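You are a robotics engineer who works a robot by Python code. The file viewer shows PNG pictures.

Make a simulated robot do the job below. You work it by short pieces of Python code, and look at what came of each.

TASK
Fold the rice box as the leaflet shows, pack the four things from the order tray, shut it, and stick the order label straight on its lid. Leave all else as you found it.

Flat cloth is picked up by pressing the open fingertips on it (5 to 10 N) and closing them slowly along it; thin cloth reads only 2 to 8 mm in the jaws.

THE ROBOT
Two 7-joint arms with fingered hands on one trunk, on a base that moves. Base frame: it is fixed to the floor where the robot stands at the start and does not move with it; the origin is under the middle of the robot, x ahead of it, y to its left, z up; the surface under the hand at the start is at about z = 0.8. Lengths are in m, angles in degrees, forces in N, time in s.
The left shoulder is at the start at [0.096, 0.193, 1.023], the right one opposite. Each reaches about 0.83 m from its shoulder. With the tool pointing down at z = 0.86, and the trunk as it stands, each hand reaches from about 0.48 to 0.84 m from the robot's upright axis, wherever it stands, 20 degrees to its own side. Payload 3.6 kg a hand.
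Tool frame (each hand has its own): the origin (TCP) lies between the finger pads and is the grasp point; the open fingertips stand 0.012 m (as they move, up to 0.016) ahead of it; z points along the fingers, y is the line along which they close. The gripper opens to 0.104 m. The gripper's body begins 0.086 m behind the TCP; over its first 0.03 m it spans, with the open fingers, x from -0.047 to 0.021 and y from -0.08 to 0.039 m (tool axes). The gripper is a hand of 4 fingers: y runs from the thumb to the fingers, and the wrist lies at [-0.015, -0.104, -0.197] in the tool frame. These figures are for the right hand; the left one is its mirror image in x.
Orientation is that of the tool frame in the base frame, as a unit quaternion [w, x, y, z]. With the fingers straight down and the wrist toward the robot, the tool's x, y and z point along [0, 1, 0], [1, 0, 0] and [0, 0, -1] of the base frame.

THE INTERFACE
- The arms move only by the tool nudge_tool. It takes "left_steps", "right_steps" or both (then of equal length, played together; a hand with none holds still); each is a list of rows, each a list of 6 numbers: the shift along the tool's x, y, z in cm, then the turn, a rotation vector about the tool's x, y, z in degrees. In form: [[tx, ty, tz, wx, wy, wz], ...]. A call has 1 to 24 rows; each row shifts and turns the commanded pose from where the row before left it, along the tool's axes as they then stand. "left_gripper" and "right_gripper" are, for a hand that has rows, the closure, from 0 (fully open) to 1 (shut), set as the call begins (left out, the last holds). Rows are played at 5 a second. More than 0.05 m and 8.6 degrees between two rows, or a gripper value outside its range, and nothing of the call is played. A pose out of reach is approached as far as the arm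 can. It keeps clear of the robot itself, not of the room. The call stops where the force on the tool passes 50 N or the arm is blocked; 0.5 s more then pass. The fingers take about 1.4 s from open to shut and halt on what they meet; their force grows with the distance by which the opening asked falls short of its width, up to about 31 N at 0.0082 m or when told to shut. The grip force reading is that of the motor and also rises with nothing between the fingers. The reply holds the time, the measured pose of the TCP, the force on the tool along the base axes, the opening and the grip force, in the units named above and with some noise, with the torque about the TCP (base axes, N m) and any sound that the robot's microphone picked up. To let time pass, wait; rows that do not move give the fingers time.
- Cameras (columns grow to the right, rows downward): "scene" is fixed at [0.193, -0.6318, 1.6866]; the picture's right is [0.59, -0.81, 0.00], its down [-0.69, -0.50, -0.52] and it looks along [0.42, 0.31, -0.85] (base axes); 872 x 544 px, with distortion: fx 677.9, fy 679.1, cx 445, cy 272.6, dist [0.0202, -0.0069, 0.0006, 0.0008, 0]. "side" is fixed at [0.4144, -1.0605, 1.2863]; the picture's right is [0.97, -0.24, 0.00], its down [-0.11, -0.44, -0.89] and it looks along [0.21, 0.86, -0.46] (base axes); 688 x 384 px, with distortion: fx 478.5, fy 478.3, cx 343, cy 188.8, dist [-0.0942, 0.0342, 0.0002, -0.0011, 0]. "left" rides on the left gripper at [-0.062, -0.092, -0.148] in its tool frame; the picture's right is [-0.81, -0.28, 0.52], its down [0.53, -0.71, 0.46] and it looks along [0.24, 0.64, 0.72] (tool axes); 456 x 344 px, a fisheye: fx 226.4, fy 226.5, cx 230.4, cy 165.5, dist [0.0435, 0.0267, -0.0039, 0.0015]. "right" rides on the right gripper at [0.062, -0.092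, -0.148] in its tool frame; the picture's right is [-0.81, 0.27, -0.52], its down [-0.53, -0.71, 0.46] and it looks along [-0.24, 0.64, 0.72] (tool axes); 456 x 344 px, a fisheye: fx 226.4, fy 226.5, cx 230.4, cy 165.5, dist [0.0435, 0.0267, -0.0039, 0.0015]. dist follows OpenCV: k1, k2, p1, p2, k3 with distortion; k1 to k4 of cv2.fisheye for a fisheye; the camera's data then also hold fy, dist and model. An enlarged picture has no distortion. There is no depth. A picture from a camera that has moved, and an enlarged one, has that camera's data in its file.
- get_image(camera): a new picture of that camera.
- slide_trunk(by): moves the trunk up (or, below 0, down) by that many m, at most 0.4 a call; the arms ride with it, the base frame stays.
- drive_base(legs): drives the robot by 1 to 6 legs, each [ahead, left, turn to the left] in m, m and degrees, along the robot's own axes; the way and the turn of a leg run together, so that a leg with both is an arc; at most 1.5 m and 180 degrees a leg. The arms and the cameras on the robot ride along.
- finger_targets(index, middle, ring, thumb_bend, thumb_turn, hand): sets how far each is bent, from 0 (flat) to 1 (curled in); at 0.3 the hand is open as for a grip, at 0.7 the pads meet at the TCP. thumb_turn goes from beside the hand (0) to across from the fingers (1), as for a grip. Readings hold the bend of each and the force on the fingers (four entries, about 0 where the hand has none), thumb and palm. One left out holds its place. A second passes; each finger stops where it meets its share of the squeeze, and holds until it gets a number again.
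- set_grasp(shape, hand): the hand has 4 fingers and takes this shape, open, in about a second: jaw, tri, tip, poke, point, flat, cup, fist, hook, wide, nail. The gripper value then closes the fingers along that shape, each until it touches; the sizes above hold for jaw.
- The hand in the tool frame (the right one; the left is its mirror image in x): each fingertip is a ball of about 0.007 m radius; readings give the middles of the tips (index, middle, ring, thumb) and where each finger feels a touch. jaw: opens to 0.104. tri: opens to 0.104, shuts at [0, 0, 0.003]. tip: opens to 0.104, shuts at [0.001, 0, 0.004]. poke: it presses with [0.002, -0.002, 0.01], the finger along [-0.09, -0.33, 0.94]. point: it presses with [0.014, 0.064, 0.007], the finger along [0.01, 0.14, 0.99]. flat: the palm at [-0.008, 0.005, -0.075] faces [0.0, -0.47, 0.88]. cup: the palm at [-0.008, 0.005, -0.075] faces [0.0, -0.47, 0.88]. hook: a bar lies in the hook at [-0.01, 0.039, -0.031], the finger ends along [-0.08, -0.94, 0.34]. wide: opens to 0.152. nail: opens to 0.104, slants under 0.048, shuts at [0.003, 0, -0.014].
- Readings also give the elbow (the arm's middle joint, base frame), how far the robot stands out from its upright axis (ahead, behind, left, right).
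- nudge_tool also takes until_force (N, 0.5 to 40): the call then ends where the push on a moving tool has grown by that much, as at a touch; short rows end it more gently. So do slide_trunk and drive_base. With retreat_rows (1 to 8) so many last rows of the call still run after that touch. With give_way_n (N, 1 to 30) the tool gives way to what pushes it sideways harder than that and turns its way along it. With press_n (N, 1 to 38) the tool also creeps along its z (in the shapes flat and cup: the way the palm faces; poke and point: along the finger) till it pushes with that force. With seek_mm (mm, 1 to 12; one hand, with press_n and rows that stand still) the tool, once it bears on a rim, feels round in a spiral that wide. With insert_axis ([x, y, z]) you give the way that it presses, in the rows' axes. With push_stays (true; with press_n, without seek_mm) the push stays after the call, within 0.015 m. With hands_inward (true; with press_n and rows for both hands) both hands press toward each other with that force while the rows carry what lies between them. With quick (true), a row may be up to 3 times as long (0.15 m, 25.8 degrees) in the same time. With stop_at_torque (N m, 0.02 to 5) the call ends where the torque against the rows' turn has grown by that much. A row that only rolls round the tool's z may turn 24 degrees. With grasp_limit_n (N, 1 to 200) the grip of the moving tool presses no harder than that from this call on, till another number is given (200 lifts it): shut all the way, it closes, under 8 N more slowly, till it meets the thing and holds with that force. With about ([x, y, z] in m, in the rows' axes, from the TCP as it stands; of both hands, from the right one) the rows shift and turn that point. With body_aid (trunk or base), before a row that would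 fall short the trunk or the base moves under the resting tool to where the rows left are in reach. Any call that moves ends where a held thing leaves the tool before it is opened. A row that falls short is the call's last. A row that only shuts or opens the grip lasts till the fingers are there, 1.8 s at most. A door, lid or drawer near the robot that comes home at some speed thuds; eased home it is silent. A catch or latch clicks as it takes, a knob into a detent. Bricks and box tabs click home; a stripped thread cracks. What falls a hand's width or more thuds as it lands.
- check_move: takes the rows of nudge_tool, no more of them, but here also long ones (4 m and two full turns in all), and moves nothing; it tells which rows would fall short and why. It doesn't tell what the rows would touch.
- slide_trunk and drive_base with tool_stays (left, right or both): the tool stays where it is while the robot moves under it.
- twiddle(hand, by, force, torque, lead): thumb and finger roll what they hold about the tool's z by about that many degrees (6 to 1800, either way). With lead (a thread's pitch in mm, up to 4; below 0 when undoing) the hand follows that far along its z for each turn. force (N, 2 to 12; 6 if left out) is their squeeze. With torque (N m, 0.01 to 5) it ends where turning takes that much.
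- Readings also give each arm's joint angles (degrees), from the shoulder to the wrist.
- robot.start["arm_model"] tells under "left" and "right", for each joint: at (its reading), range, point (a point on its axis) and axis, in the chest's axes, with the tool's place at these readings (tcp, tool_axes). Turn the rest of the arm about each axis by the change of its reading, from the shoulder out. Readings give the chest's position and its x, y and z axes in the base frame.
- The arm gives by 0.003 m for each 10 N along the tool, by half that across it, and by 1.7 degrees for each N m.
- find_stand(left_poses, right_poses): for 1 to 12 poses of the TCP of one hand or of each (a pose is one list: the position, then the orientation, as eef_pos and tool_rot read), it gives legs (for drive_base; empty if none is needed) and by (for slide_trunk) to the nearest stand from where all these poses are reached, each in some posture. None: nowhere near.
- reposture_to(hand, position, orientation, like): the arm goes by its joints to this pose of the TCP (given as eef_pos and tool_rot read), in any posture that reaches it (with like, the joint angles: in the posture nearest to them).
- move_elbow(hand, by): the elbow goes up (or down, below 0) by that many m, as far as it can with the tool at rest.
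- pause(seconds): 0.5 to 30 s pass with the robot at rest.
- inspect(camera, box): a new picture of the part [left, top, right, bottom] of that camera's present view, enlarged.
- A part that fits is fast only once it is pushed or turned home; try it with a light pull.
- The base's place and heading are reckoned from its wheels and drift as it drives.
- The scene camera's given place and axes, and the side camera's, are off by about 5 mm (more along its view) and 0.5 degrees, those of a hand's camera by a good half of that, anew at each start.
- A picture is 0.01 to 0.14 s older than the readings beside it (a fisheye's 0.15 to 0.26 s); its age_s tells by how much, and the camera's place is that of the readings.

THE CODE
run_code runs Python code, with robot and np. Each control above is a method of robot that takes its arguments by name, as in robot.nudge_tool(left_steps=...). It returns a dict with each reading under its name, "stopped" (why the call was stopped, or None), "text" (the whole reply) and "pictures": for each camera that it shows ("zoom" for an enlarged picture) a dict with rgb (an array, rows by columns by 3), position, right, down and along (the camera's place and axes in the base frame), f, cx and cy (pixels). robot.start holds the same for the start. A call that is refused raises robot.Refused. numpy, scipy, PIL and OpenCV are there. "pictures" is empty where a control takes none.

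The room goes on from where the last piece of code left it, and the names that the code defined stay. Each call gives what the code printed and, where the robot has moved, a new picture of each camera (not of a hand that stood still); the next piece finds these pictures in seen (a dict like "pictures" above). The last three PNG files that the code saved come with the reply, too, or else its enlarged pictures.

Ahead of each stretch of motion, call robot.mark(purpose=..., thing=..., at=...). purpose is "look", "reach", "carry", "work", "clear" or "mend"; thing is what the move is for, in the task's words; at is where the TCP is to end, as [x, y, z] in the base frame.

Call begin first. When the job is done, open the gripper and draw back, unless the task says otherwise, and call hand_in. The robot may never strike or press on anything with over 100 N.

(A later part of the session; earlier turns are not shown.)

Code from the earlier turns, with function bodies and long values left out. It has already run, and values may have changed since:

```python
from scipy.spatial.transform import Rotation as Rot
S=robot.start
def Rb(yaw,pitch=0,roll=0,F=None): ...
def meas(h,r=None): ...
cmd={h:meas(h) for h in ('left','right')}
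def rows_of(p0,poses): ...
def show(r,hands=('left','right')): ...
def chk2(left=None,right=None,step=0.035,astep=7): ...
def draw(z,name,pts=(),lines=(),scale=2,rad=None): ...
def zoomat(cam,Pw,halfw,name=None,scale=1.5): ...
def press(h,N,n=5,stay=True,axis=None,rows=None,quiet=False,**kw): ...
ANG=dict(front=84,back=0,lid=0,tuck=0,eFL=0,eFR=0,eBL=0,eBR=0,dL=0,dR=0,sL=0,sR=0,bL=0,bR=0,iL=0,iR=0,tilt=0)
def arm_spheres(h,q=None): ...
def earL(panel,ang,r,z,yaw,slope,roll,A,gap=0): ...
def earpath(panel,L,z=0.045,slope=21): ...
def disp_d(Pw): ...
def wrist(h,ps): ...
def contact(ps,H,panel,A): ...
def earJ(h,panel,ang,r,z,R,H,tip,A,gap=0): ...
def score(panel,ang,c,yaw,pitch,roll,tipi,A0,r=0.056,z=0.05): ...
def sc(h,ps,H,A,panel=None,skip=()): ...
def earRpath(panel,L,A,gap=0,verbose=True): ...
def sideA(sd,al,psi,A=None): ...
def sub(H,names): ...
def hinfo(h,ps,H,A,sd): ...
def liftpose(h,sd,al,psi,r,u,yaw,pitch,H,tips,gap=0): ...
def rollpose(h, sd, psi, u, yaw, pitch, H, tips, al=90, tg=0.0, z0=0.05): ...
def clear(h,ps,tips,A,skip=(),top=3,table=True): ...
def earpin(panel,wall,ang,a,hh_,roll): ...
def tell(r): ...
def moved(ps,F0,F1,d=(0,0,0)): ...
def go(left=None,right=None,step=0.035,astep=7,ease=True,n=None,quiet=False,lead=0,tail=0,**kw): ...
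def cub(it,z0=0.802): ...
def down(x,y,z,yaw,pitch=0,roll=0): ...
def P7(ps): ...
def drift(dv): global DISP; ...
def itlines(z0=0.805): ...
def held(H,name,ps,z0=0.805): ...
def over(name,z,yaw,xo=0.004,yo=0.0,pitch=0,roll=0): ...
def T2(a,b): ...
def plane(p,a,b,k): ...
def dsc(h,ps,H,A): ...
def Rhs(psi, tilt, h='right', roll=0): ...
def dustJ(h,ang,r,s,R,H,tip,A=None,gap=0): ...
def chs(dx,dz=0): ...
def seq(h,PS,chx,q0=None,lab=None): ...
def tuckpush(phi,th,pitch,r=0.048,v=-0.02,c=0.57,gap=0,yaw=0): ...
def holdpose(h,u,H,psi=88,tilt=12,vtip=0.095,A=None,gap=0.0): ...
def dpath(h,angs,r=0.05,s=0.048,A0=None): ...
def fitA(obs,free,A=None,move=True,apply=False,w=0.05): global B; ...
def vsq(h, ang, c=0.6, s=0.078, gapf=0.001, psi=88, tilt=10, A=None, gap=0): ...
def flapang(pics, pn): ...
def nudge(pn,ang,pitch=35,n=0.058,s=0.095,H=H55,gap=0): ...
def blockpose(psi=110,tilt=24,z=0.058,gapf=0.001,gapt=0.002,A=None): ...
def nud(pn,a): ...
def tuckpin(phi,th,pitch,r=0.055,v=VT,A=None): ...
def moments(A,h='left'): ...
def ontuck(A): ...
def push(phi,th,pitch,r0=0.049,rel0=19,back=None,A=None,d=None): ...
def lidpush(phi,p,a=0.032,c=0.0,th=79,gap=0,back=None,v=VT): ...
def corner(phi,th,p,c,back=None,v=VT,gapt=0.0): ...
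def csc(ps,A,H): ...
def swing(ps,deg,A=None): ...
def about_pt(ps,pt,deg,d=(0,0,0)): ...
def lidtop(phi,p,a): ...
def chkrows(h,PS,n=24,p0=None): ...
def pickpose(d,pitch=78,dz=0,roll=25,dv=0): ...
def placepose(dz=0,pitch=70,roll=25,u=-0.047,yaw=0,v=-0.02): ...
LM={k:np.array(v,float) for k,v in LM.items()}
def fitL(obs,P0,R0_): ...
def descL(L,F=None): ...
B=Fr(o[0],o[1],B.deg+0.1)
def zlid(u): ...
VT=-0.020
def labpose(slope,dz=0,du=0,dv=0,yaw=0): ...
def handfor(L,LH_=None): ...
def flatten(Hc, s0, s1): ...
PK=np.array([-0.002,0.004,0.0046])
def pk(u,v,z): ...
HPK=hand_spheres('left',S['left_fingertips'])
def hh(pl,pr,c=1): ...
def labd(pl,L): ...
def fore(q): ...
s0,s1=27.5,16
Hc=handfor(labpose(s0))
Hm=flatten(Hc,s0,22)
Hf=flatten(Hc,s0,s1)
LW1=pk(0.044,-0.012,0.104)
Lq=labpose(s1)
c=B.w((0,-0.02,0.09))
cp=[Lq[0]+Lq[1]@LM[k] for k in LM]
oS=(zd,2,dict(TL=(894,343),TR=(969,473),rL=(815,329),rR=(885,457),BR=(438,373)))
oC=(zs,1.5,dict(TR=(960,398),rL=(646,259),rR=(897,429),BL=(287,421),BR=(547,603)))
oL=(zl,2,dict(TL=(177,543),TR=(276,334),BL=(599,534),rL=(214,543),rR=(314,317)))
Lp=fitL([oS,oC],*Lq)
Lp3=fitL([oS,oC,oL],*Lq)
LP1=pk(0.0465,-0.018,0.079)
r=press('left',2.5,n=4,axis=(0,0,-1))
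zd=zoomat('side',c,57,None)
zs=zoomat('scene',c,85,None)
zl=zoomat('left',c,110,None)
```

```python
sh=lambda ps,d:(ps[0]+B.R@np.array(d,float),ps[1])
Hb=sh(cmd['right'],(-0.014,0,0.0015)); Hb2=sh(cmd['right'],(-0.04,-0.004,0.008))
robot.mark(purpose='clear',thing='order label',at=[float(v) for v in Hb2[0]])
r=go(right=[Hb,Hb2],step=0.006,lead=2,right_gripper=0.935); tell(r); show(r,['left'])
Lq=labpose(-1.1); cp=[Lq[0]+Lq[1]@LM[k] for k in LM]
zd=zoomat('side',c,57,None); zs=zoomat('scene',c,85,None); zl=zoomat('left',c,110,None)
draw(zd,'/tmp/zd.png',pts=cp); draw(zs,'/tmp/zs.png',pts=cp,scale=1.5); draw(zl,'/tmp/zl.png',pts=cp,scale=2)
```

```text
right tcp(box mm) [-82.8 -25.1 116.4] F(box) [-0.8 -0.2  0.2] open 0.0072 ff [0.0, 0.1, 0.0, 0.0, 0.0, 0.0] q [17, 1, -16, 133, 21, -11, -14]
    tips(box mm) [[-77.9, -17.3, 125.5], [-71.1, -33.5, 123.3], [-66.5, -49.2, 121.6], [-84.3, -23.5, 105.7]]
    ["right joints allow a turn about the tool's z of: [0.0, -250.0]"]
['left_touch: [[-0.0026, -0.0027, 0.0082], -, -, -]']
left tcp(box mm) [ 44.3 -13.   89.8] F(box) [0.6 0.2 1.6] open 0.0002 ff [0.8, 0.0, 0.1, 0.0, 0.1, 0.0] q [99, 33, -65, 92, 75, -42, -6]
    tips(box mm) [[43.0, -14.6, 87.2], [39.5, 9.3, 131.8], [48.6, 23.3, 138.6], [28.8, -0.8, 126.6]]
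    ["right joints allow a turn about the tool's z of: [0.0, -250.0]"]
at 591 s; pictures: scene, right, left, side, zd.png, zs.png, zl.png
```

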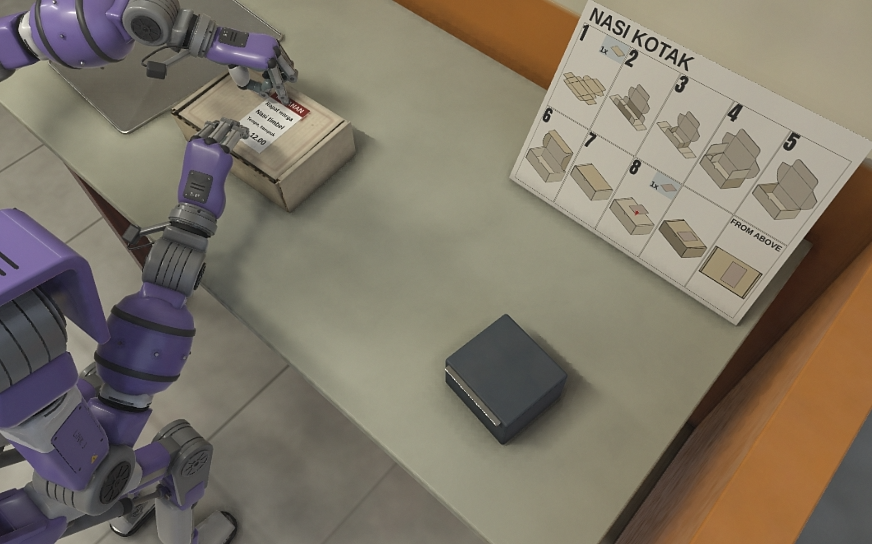

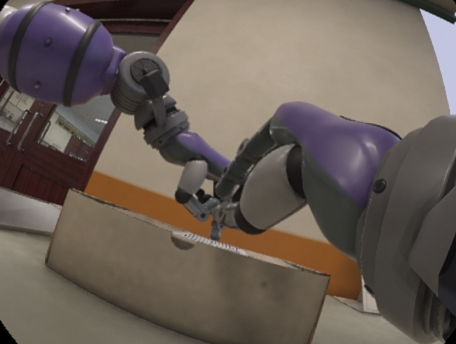

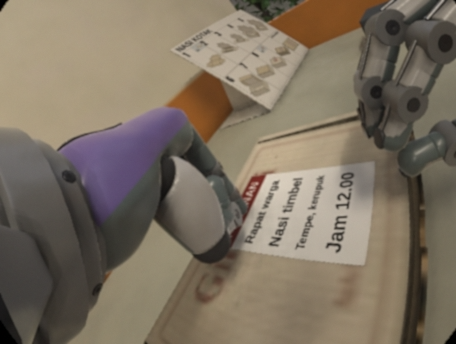

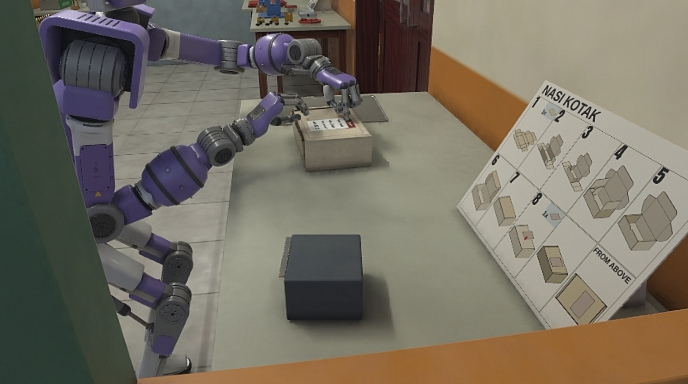

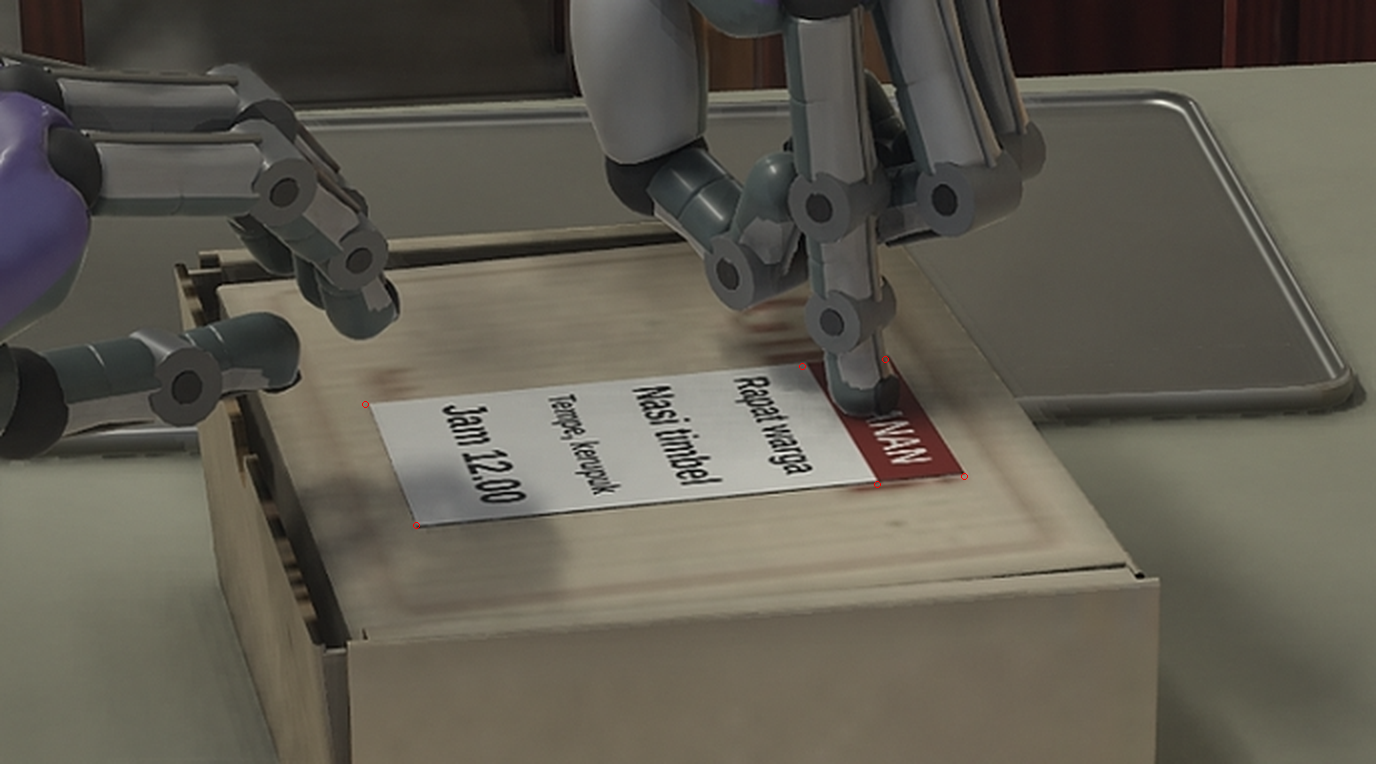

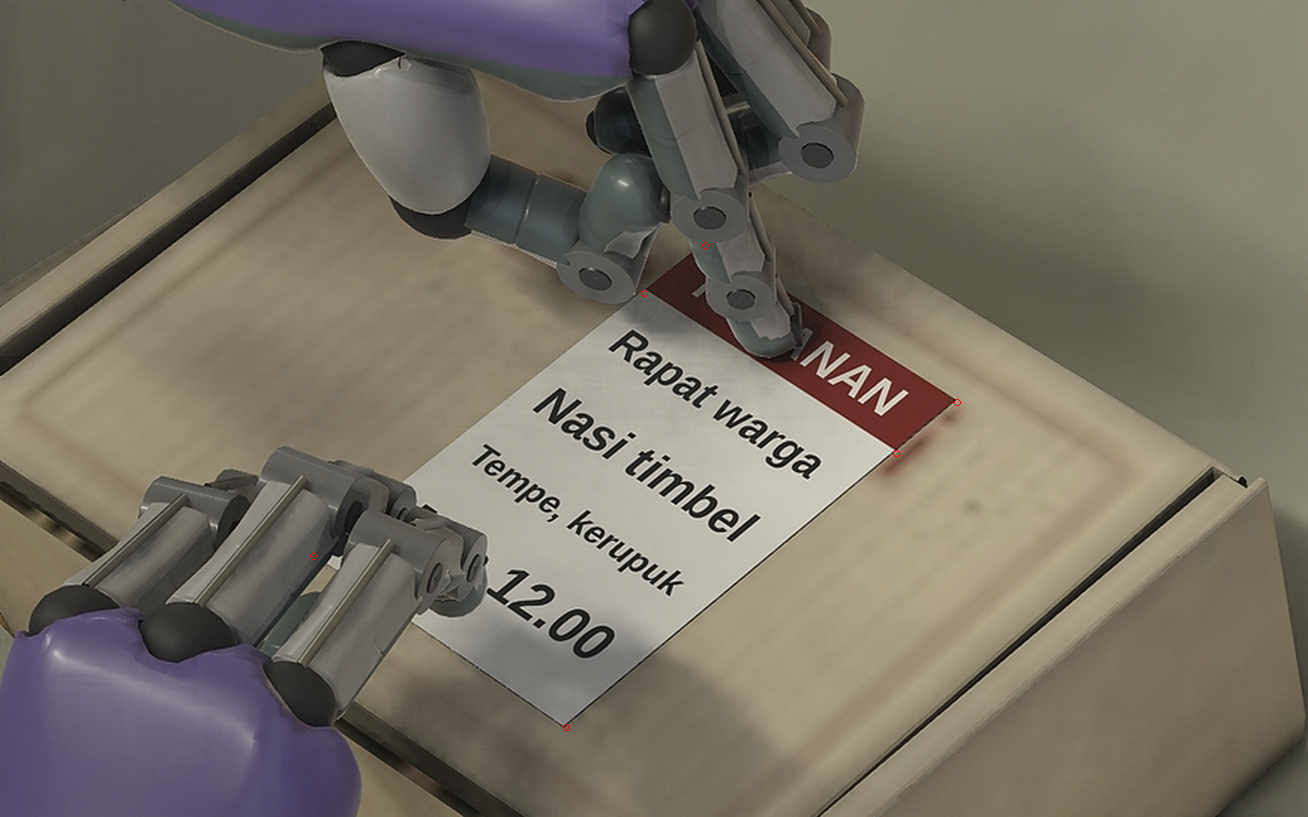

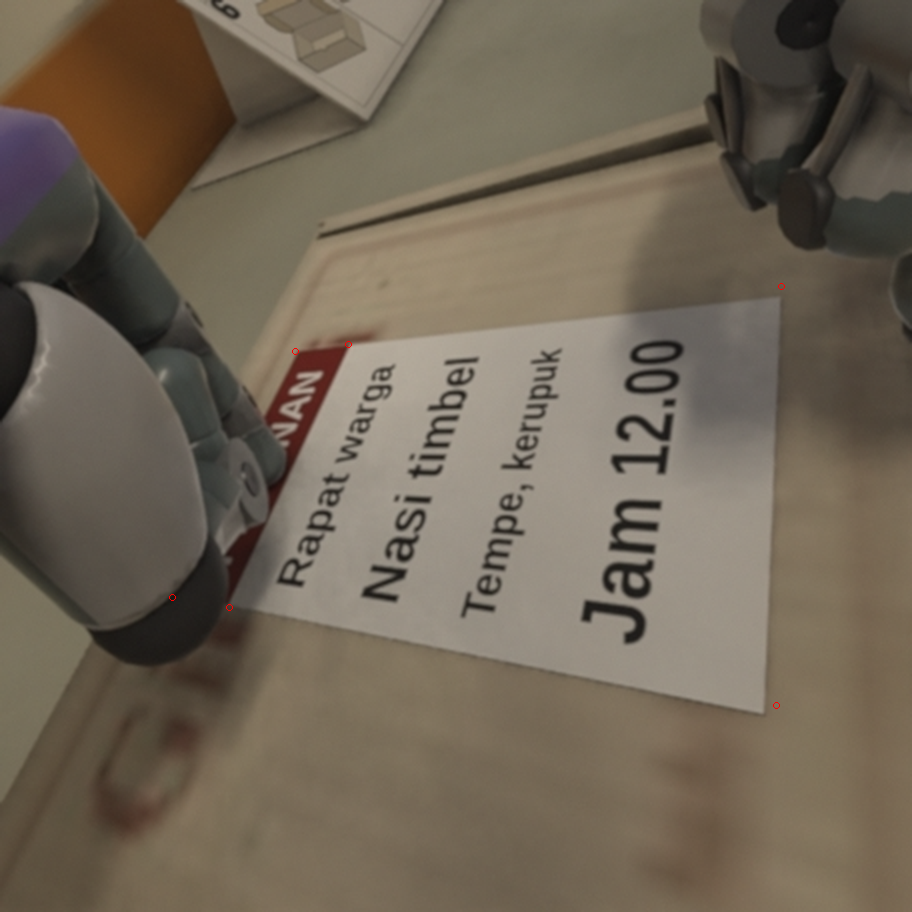

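```python
robot.mark(purpose='work',thing='order label',at=[float(v) for v in pk(0,VT,0.079)[0]])
r=press('left',9,n=6,stay=False,axis=(0,0,-1)); tell(r); print(S.get('left_mean force'))
Rr=cmd['right'][1]
RW=[sh(cmd['right'],(-0.002,-0.03,0.02)),sh(cmd['right'],(0.0,-0.14,0.04)),(B.w((-0.08,-0.27,0.16)),Rb(-3,58,20))]
LWs=[sh(cmd['left'],(0,0,0.010)),pk(0.03,-0.018,0.098),pk(0.008,VT,0.098),pk(0.002,VT,0.091)]
chk2(right=RW,left=LWs)
r=go(right=RW,left=LWs,step=0.028,right_gripper=0.3,grasp_limit_n=200)
print((meas('left')[0]-cmd['left'][0]).round(4)); cmd['left']=meas('left')
zs=zoomat('scene',c,85,None); draw(zs,'/tmp/zs.png',pts=cp,scale=1.5)
```

```text
left tcp(box mm) [ 44.3 -13.7  89.3] F(box) [-1.4  3.   8.4] open 0.0002 ff [8.5, 0.0, 0.1, 0.0, 0.1, 0.1] q [99, 33, -65, 92, 75, -42, -6]
    tips(box mm) [[43.6, -15.2, 86.2], [39.3, 8.7, 131.2], [48.3, 22.8, 138.1], [28.6, -1.4, 126.0]]
    ["left joints allow a turn about the tool's z of: [90.0, -200.0]"]
['left_touch: [[-0.0052, 0.0036, 0.0103], -, -, -]']
[-1.35, 1.12, 7.32]
['every row is in reach']
left tcp(box mm) [  1.  -14.2  94.8] F(box) [-0.5 -0.8  0.1] open 0.0002 ff [0.1, 0.0, 0.0, 0.1, 0.0, 0.0] q [98, 37, -65, 104, 68, -44, 5]
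    tips(box mm) [[0.2, -17.4, 91.9], [-3.5, 7.7, 137.0], [5.6, 21.7, 143.9], [-14.3, -2.4, 131.8]]
right tcp(box mm) [ -80.1 -271.6  160.2] F(box) [-0.5  0.2  1.1] open 0.0712 ff [0.0, 0.0, 0.1, 0.0, 0.0, 0.0] q [11, 31, 26, 139, 48, -24, 7]
    tips(box mm) [[-56.2, -265.4, 195.6], [-51.2, -281.5, 192.3], [-49.8, -299.4, 192.6], [-100.7, -269.6, 120.5]]
    ["left joints allow a turn about the tool's z of: [160.0, -160.0]", "right joints allow a turn about the tool's z of: [10.0, -240.0]"]
[ 0.0005  0.0002 -0.006 ]
at 595 s; pictures: scene, right, left, side, zs.png
```

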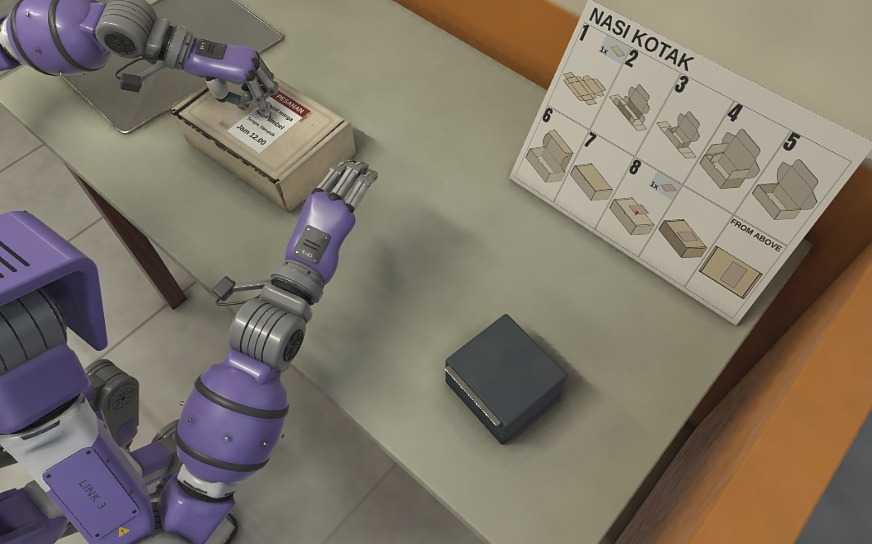

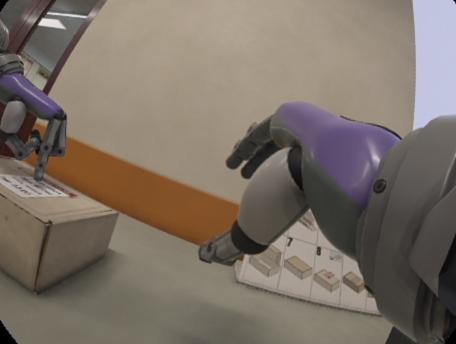

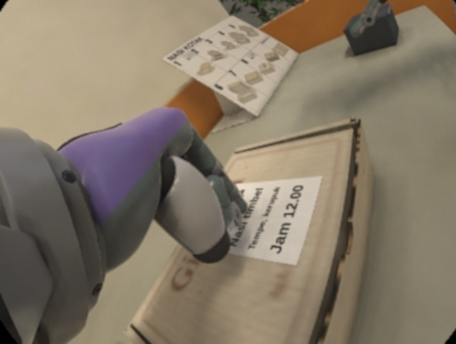

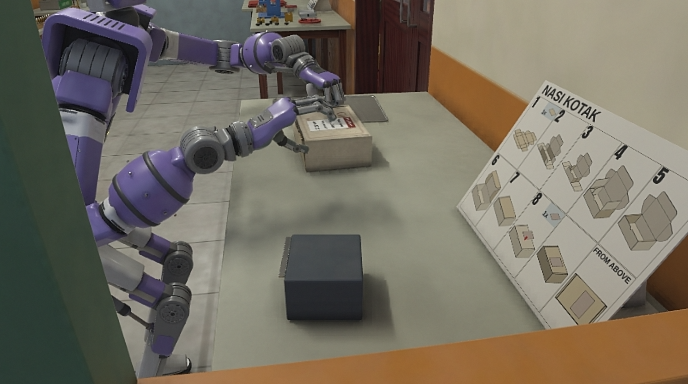

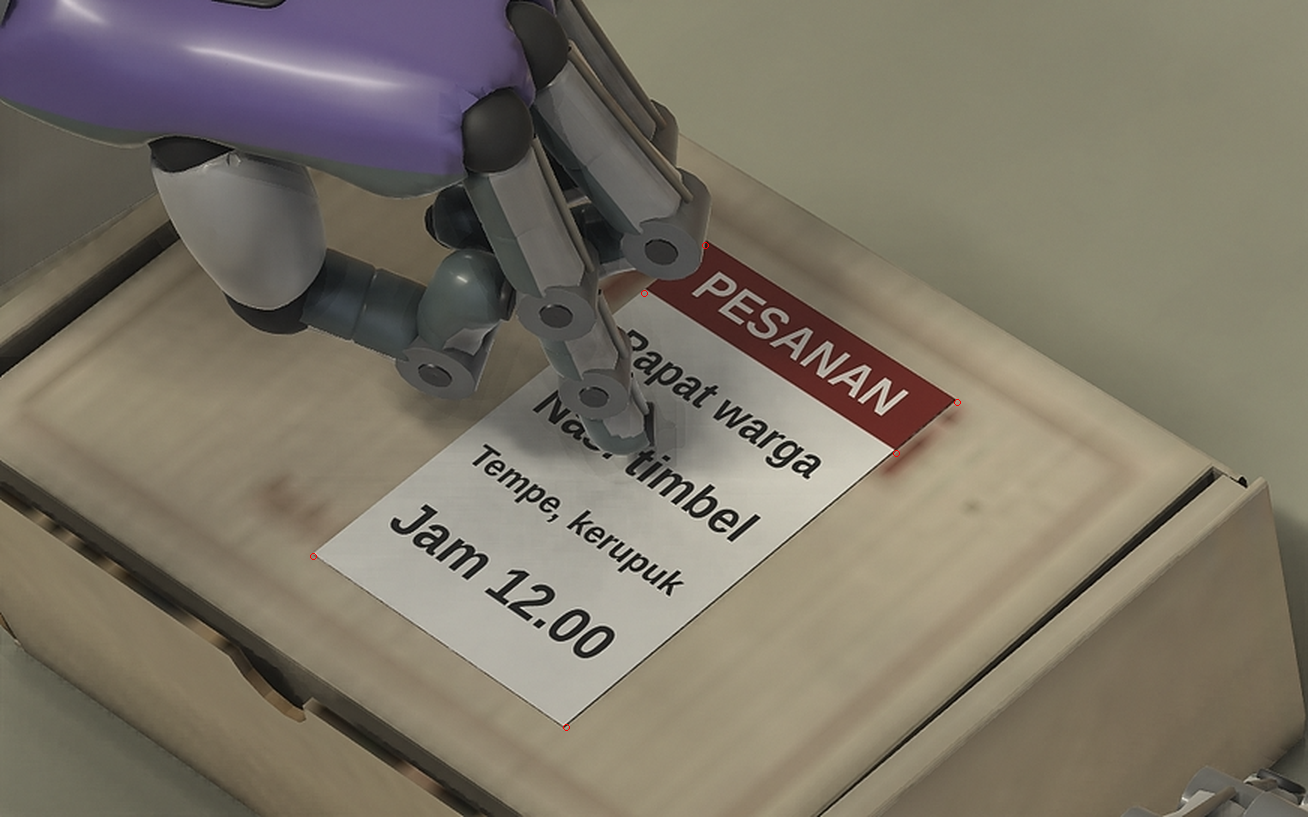

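```python
r=go(left=[sh(cmd['left'],(0,0,-0.008))],step=0.004,ease=False,until_force=1.5,quiet=True)
r=press('left',7.5,n=7,stay=True,axis=(0,0,-1)); tell(r); print(S.get('left_mean force'))
zd=zoomat('side',c,57,None); draw(zd,'/tmp/zd.png',pts=cp)
def wipe(d,N,n):
    R=meas('left')[1]; row=[float(v) for v in R.T@(B.R@np.array(d,float))*100/n]+[0,0,0]
    return press('left',N,rows=[row]*n,axis=(0,0,-1),stay=True)
r=wipe((-0.012,0,0),4,4); tell(r)
zs=zoomat('scene',c,85,None); draw(zs,'/tmp/zs.png',pts=cp,scale=1.5)
```

```text
left tcp(box mm) [  0.6 -14.2  87.4] F(box) [-1.2 -0.6  6.7] open 0.0002 ff [6.6, 0.0, 0.0, 0.1, 0.0, 0.0] q [96, 37, -65, 104, 68, -43, 4]
    tips(box mm) [[0.2, -17.3, 84.4], [-4.1, 8.0, 129.4], [5.0, 22.0, 136.3], [-14.8, -2.1, 124.3]]
    ["left joints allow a turn about the tool's z of: [160.0, -160.0]"]
['left_touch: [[-0.0039, 0.0045, 0.0108], -, -, -]']
[-1.08, -0.16, 6.4]
left tcp(box mm) [-10.1 -14.5  87.7] F(box) [ 1.7 -0.1  3.8] open 0.0002 ff [3.9, 0.0, 0.0, 0.0, 0.0, 0.1] q [96, 38, -65, 107, 66, -44, 7]
    tips(box mm) [[-10.5, -17.6, 84.6], [-14.7, 7.6, 129.8], [-5.6, 21.6, 136.7], [-25.5, -2.5, 124.6]]
    ["left joints allow a turn about the tool's z of: [170.0, -160.0]"]
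['left_touch: [[-0.0055, 0.0042, 0.0104], -, -, -]']
at 598 s; pictures: scene, left, side, zd.png, zs.png
```

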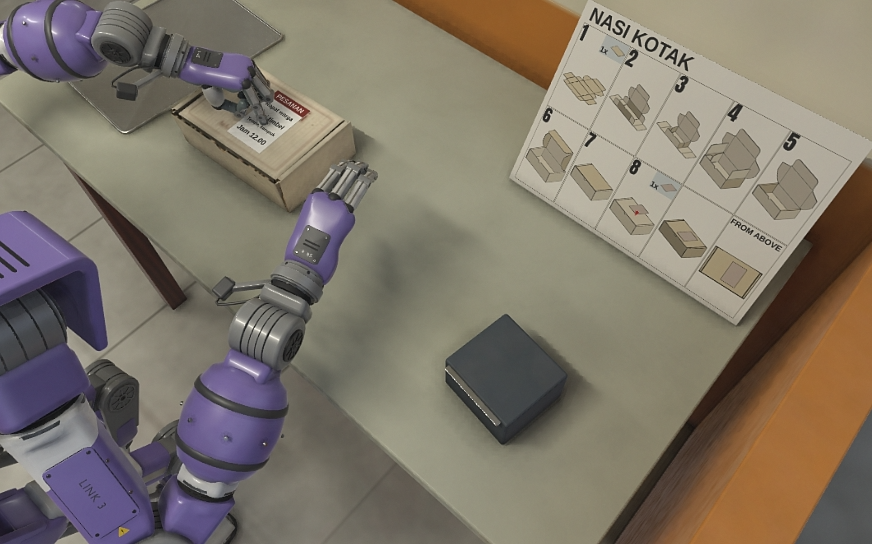

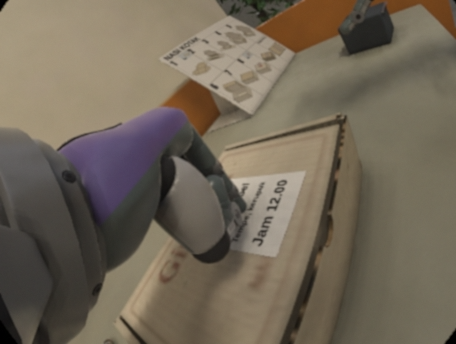

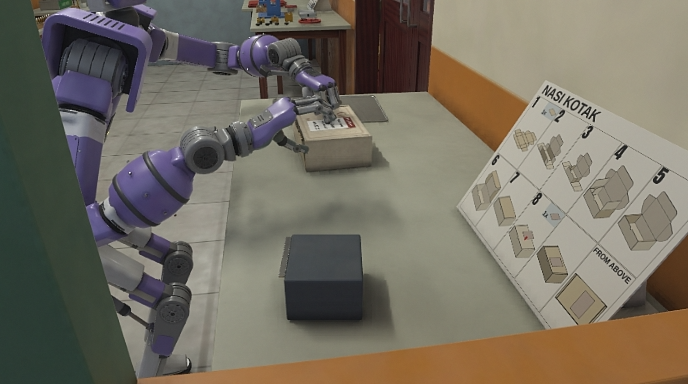

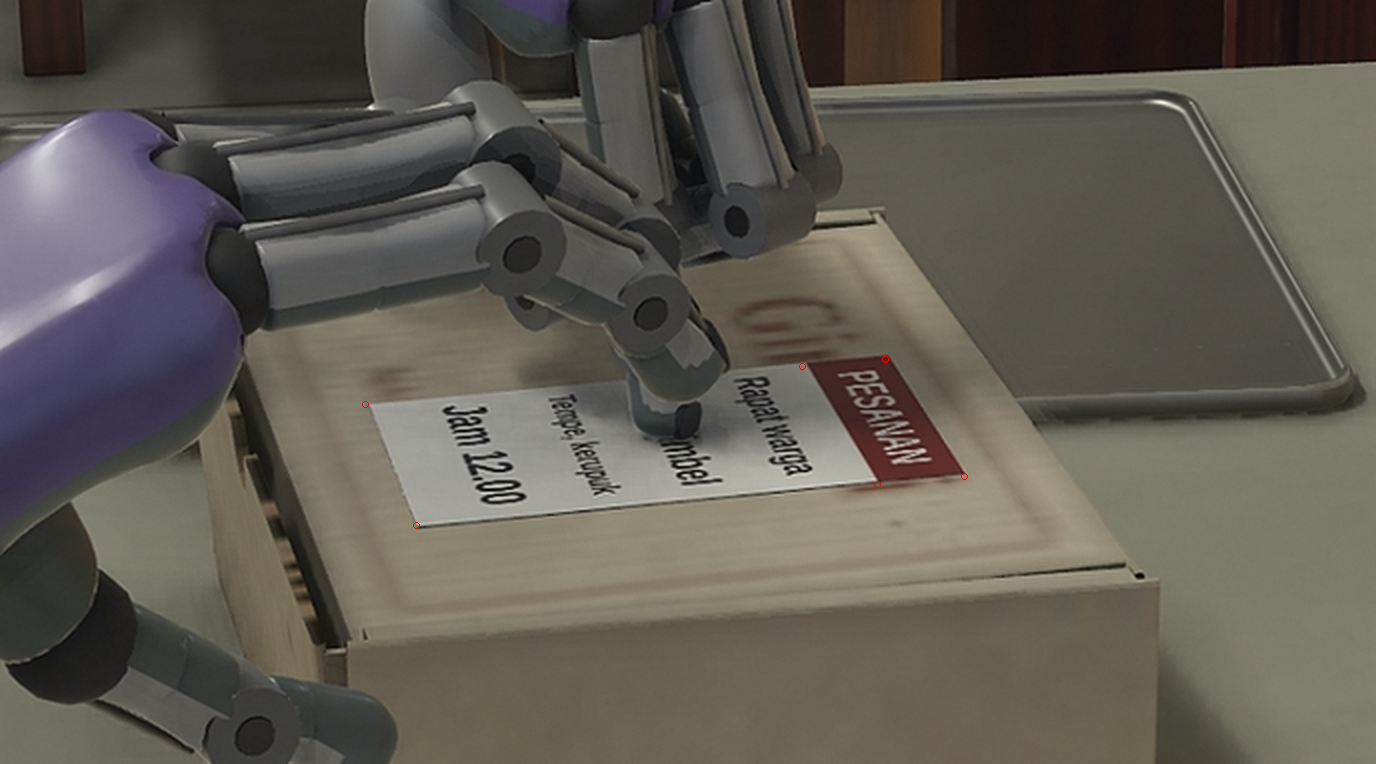

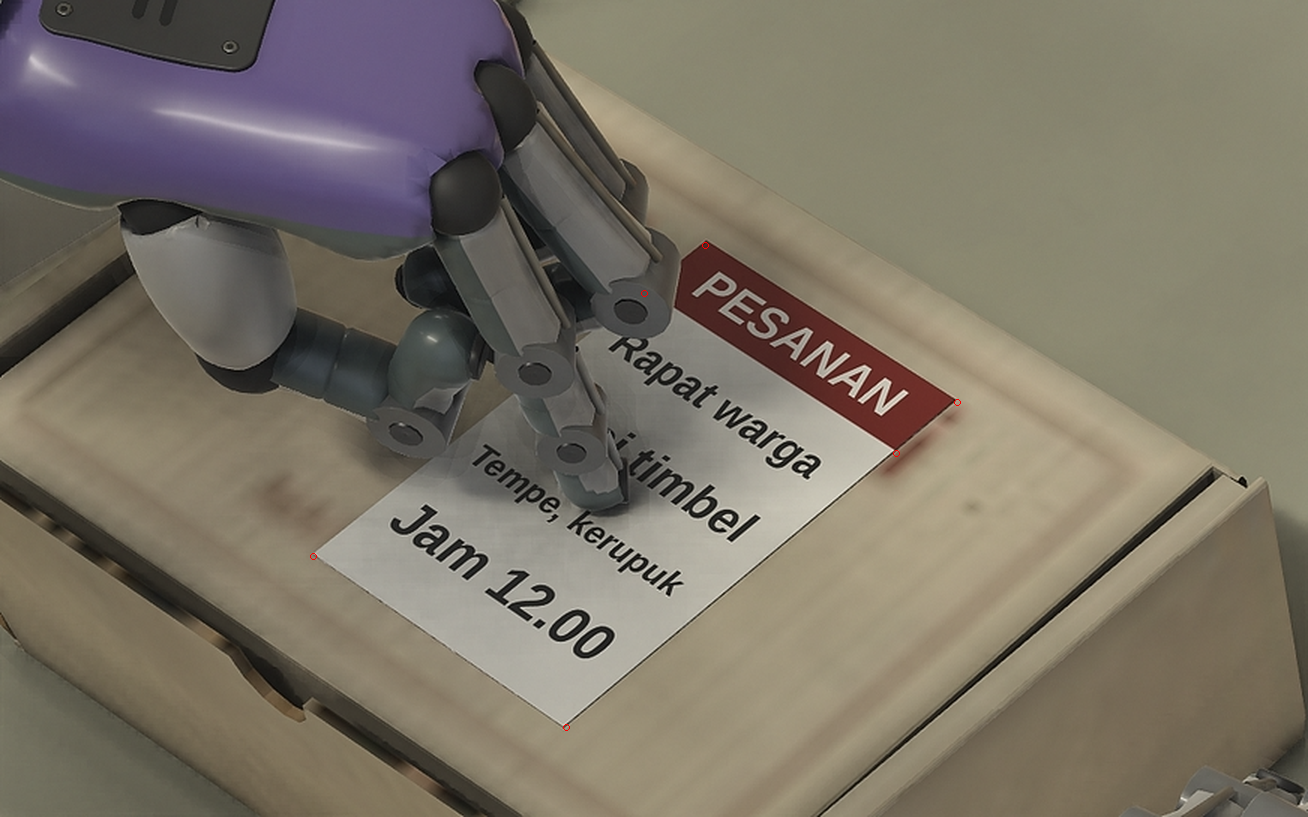

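```python
P0=meas('left'); tip0=P0[0]+P0[1]@PK
def strokepose(du,dp): 
    R=P0[1]@Rot.from_euler('x',-dp,degrees=True).as_matrix(); return tip0+B.R@np.array([du,0,0])-R@PK,R
PSs=[strokepose(-0.003*k,2.8*k) for k in range(1,5)]+[strokepose(-0.012-0.003*k,11.2) for k in range(1,4)]
print(clear('left',PSs[-1],HPK,ANG,top=2), labd(PSs[-1],Lq))
r=press('left',3.2,rows=rows_of(P0,PSs),axis=(0,0,-1),stay=True); tell(r)
zs=zoomat('scene',c,85,None); draw(zs,'/tmp/zs.png',pts=cp,scale=1.5)
zl=zoomat('left',c,110,None); draw(zl,'/tmp/zl.png',pts=cp,scale=2)
```

```text
[(-3, 'lid', 'idx3'), (15, 'front', 'th1')] [('idx3', -1), ('idx2', 16), ('th2', 20), ('th3', 20), ('mid2', 23)]
left tcp(box mm) [-33.  -14.9  85.5] F(box) [ 1.3 -0.2  2.4] open 0.0002 ff [2.5, 0.1, 0.0, 0.0, 0.1, 0.1] q [86, 44, -61, 114, 58, -32, 8]
    tips(box mm) [[-35.3, -16.8, 83.1], [-41.8, 13.4, 123.0], [-33.2, 28.3, 128.6], [-52.0, 2.6, 118.3]]
    ["left joints allow a turn about the tool's z of: [10.0, -100.0]"]
['left_touch: [[-0.0028, -0.0046, 0.0074], -, -, -]']
at 600 s; pictures: scene, left, side, zs.png, zl.png
```

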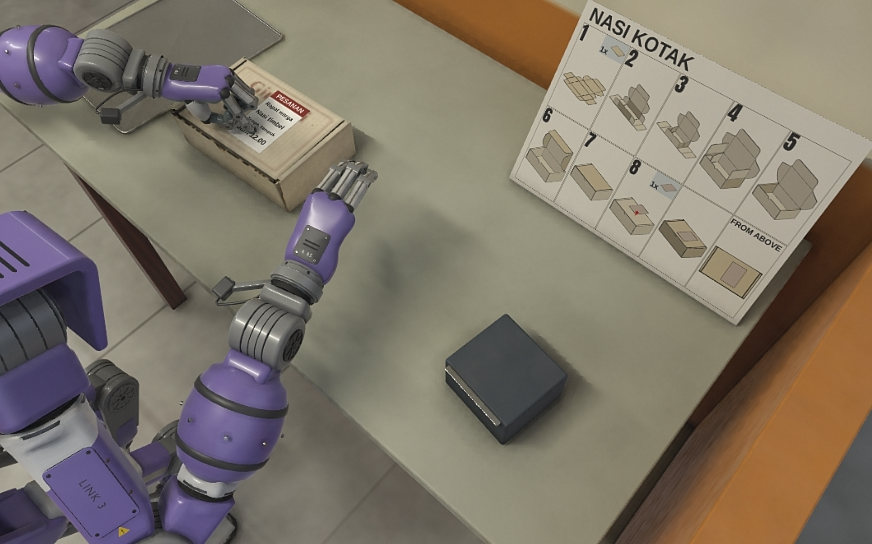

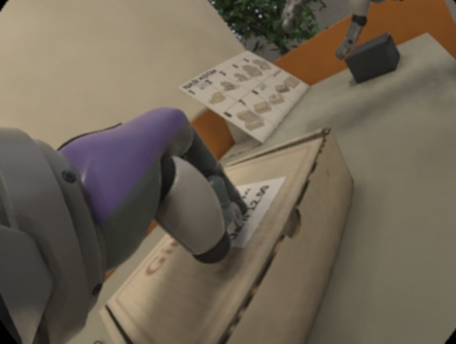

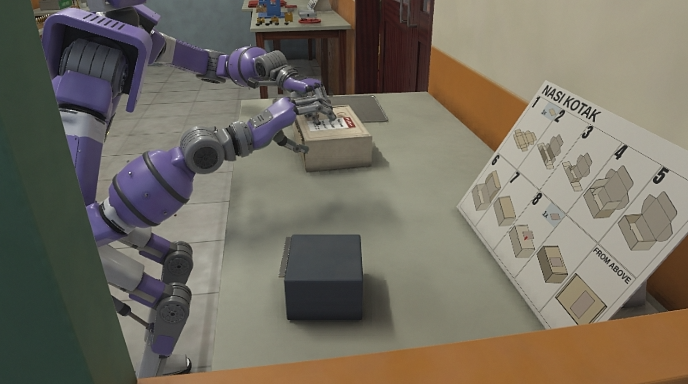

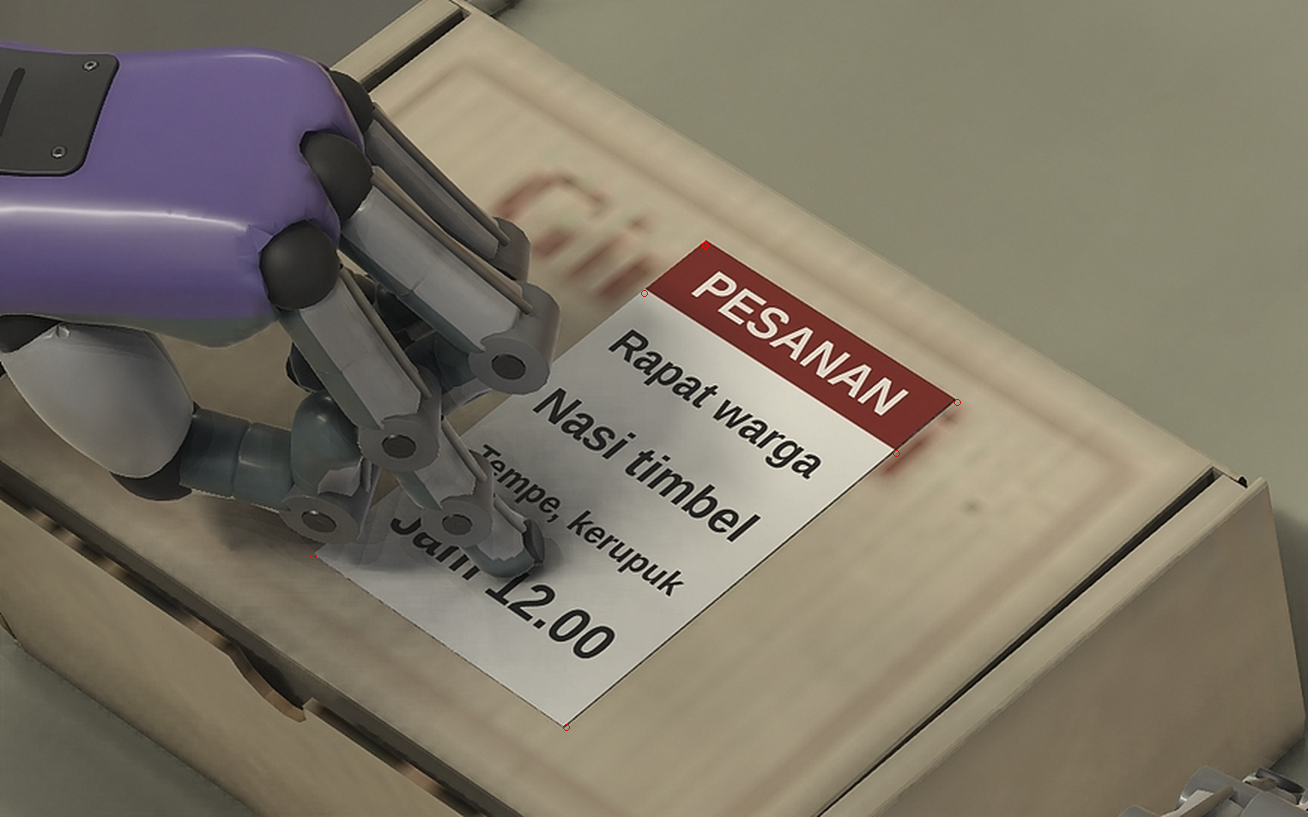

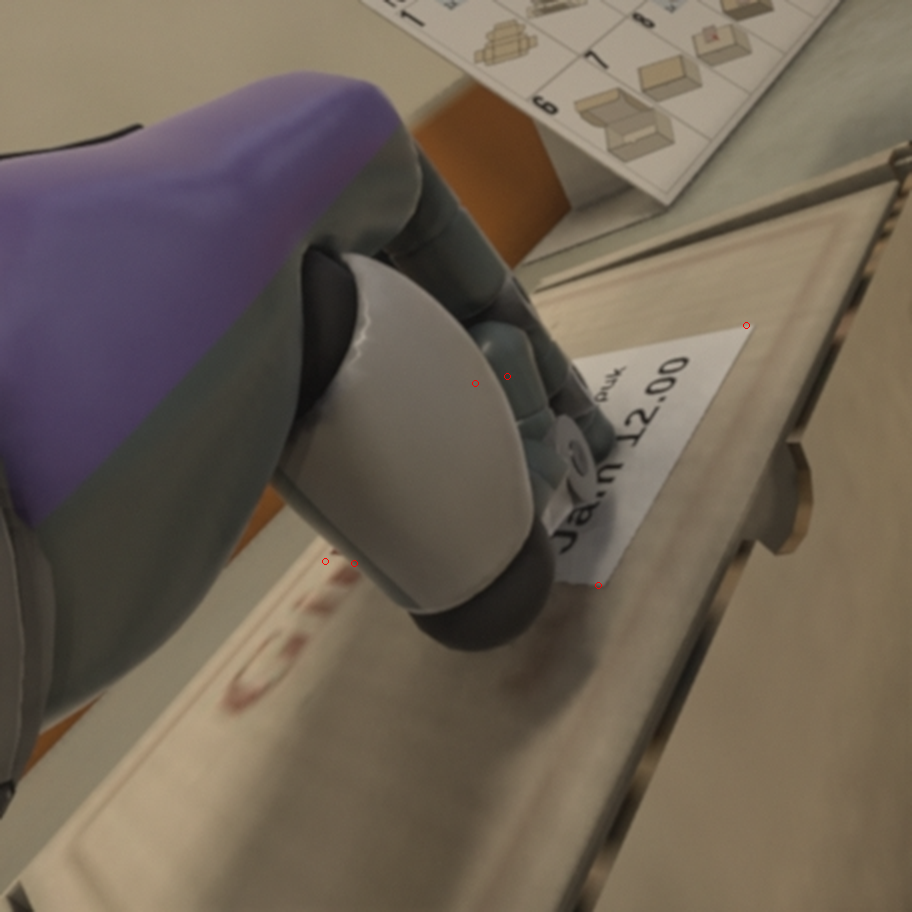

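```python
r=wipe((-0.010,0,0),4.5,3); print(S['left_ft_force'])
r=press('left',8.5,n=6,stay=True,axis=(0,0,-1)); tell(r); print(S.get('left_mean force'))
zs=zoomat('scene',c,85,None); draw(zs,'/tmp/zs.png',pts=cp,scale=1.5)
```

```text
left tcp(box mm) [-42.8 -14.3  85.4] F(box) [1.2 0.4 4.7] open 0.0002 ff [3.6, 0.0, 0.0, 0.1, 0.0, 0.1] q [85, 44, -60, 117, 56, -33, 10]
    tips(box mm) [[-42.8, -17.6, 82.9], [-51.6, 13.9, 122.9], [-43.1, 28.8, 128.5], [-61.8, 3.1, 118.2]]
    ["left joints allow a turn about the tool's z of: [10.0, -100.0]"]
[1.2, 0.4, 4.7]
left tcp(box mm) [-42.3 -14.3  85.5] F(box) [0.5 2.  8.9] open 0.0002 ff [8.9, 0.0, 0.0, 0.0, 0.0, 0.1] q [84, 44, -61, 116, 56, -32, 10]
    tips(box mm) [[-42.4, -18.3, 84.5], [-51.2, 14.1, 122.8], [-42.7, 29.1, 128.4], [-61.5, 3.3, 118.1]]
    ["left joints allow a turn about the tool's z of: [10.0, -100.0]"]
['left_touch: [[-0.0029, 0.0009, 0.0096], -, -, -]']
[-0.16, 1.89, 7.68]
at 603 s; pictures: scene, left, side, zs.png
```

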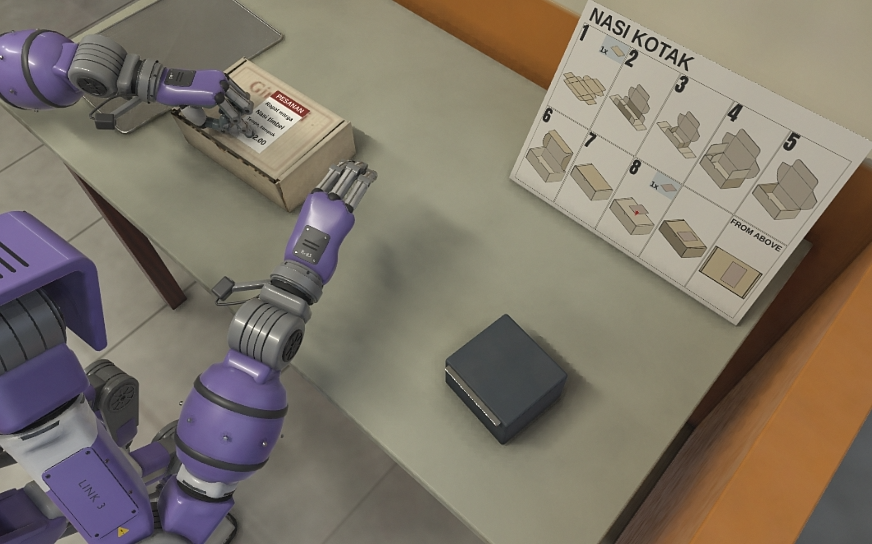

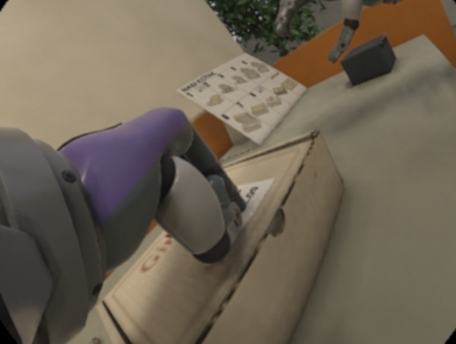

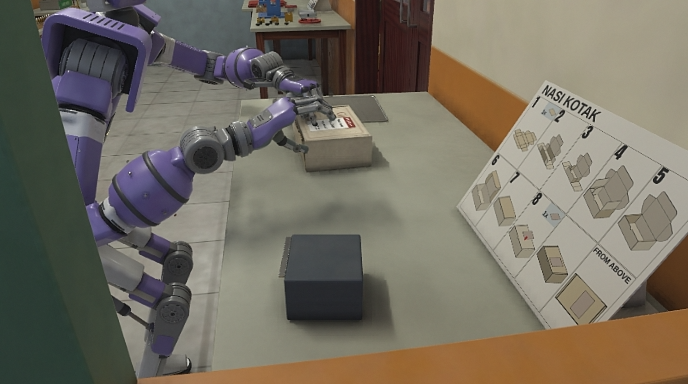

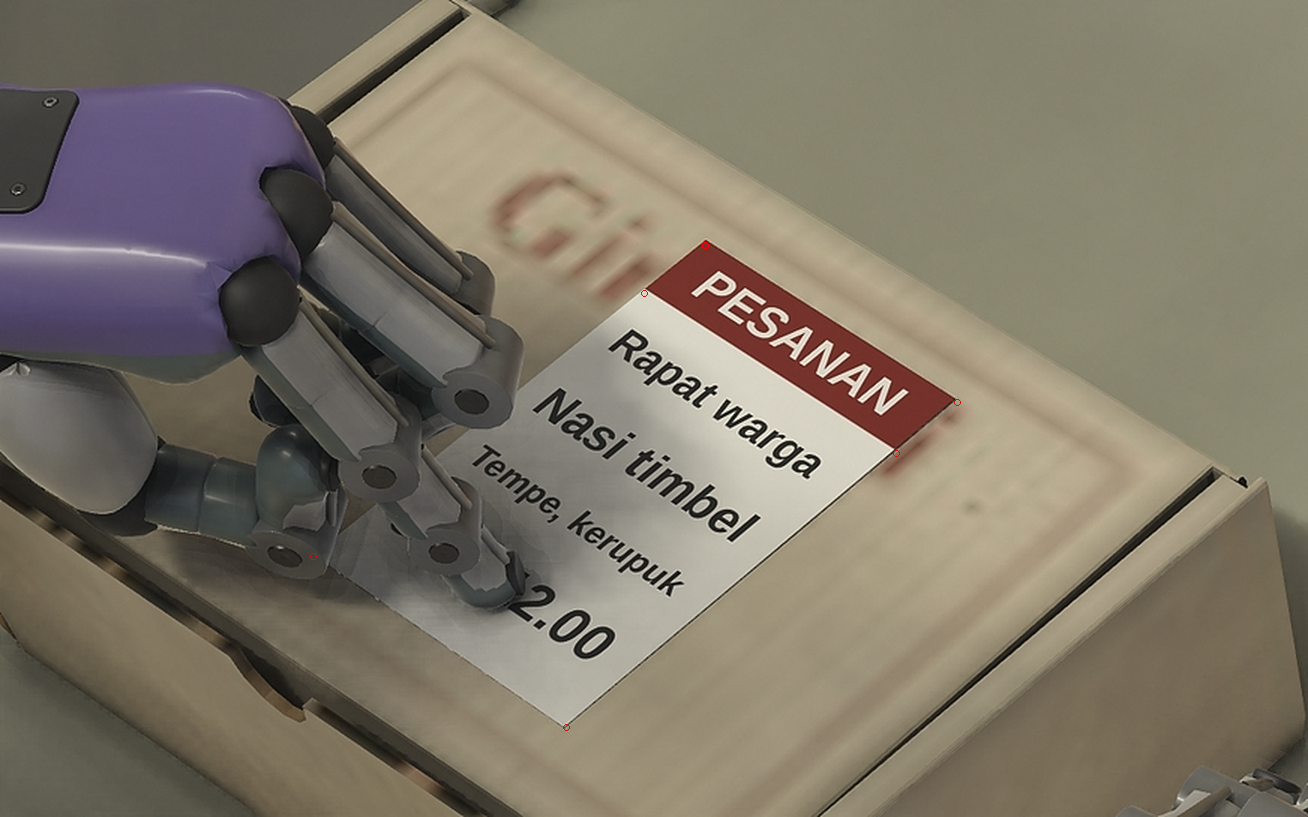

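```python
P0=meas('left'); tip0=P0[0]+P0[1]@PK
PSs=[strokepose(0.0078*k,-1.0*k) for k in range(1,11)]
r=press('left',11.5,rows=rows_of(P0,PSs),axis=(0,0,-1),stay=False); tell(r)
zs=zoomat('scene',c,85,None); draw(zs,'/tmp/zs.png',pts=cp,scale=1.5)
```

```text
left tcp(box mm) [ 34.3 -16.7  87.4] F(box) [-5.2  2.3 14.2] open 0.0002 ff [13.9, 0.0, 0.1, 0.0, 0.0, 0.0] q [98, 34, -64, 95, 74, -41, -4]
    tips(box mm) [[34.0, -18.1, 85.2], [29.5, 6.6, 128.8], [38.6, 20.7, 135.4], [18.7, -3.6, 123.8]]
    ["left joints allow a turn about the tool's z of: [110.0, -180.0]"]
['left_touch: [[-0.0051, 0.0024, 0.0098], -, -, -]']
at 605 s; pictures: scene, left, side, zs.png
```

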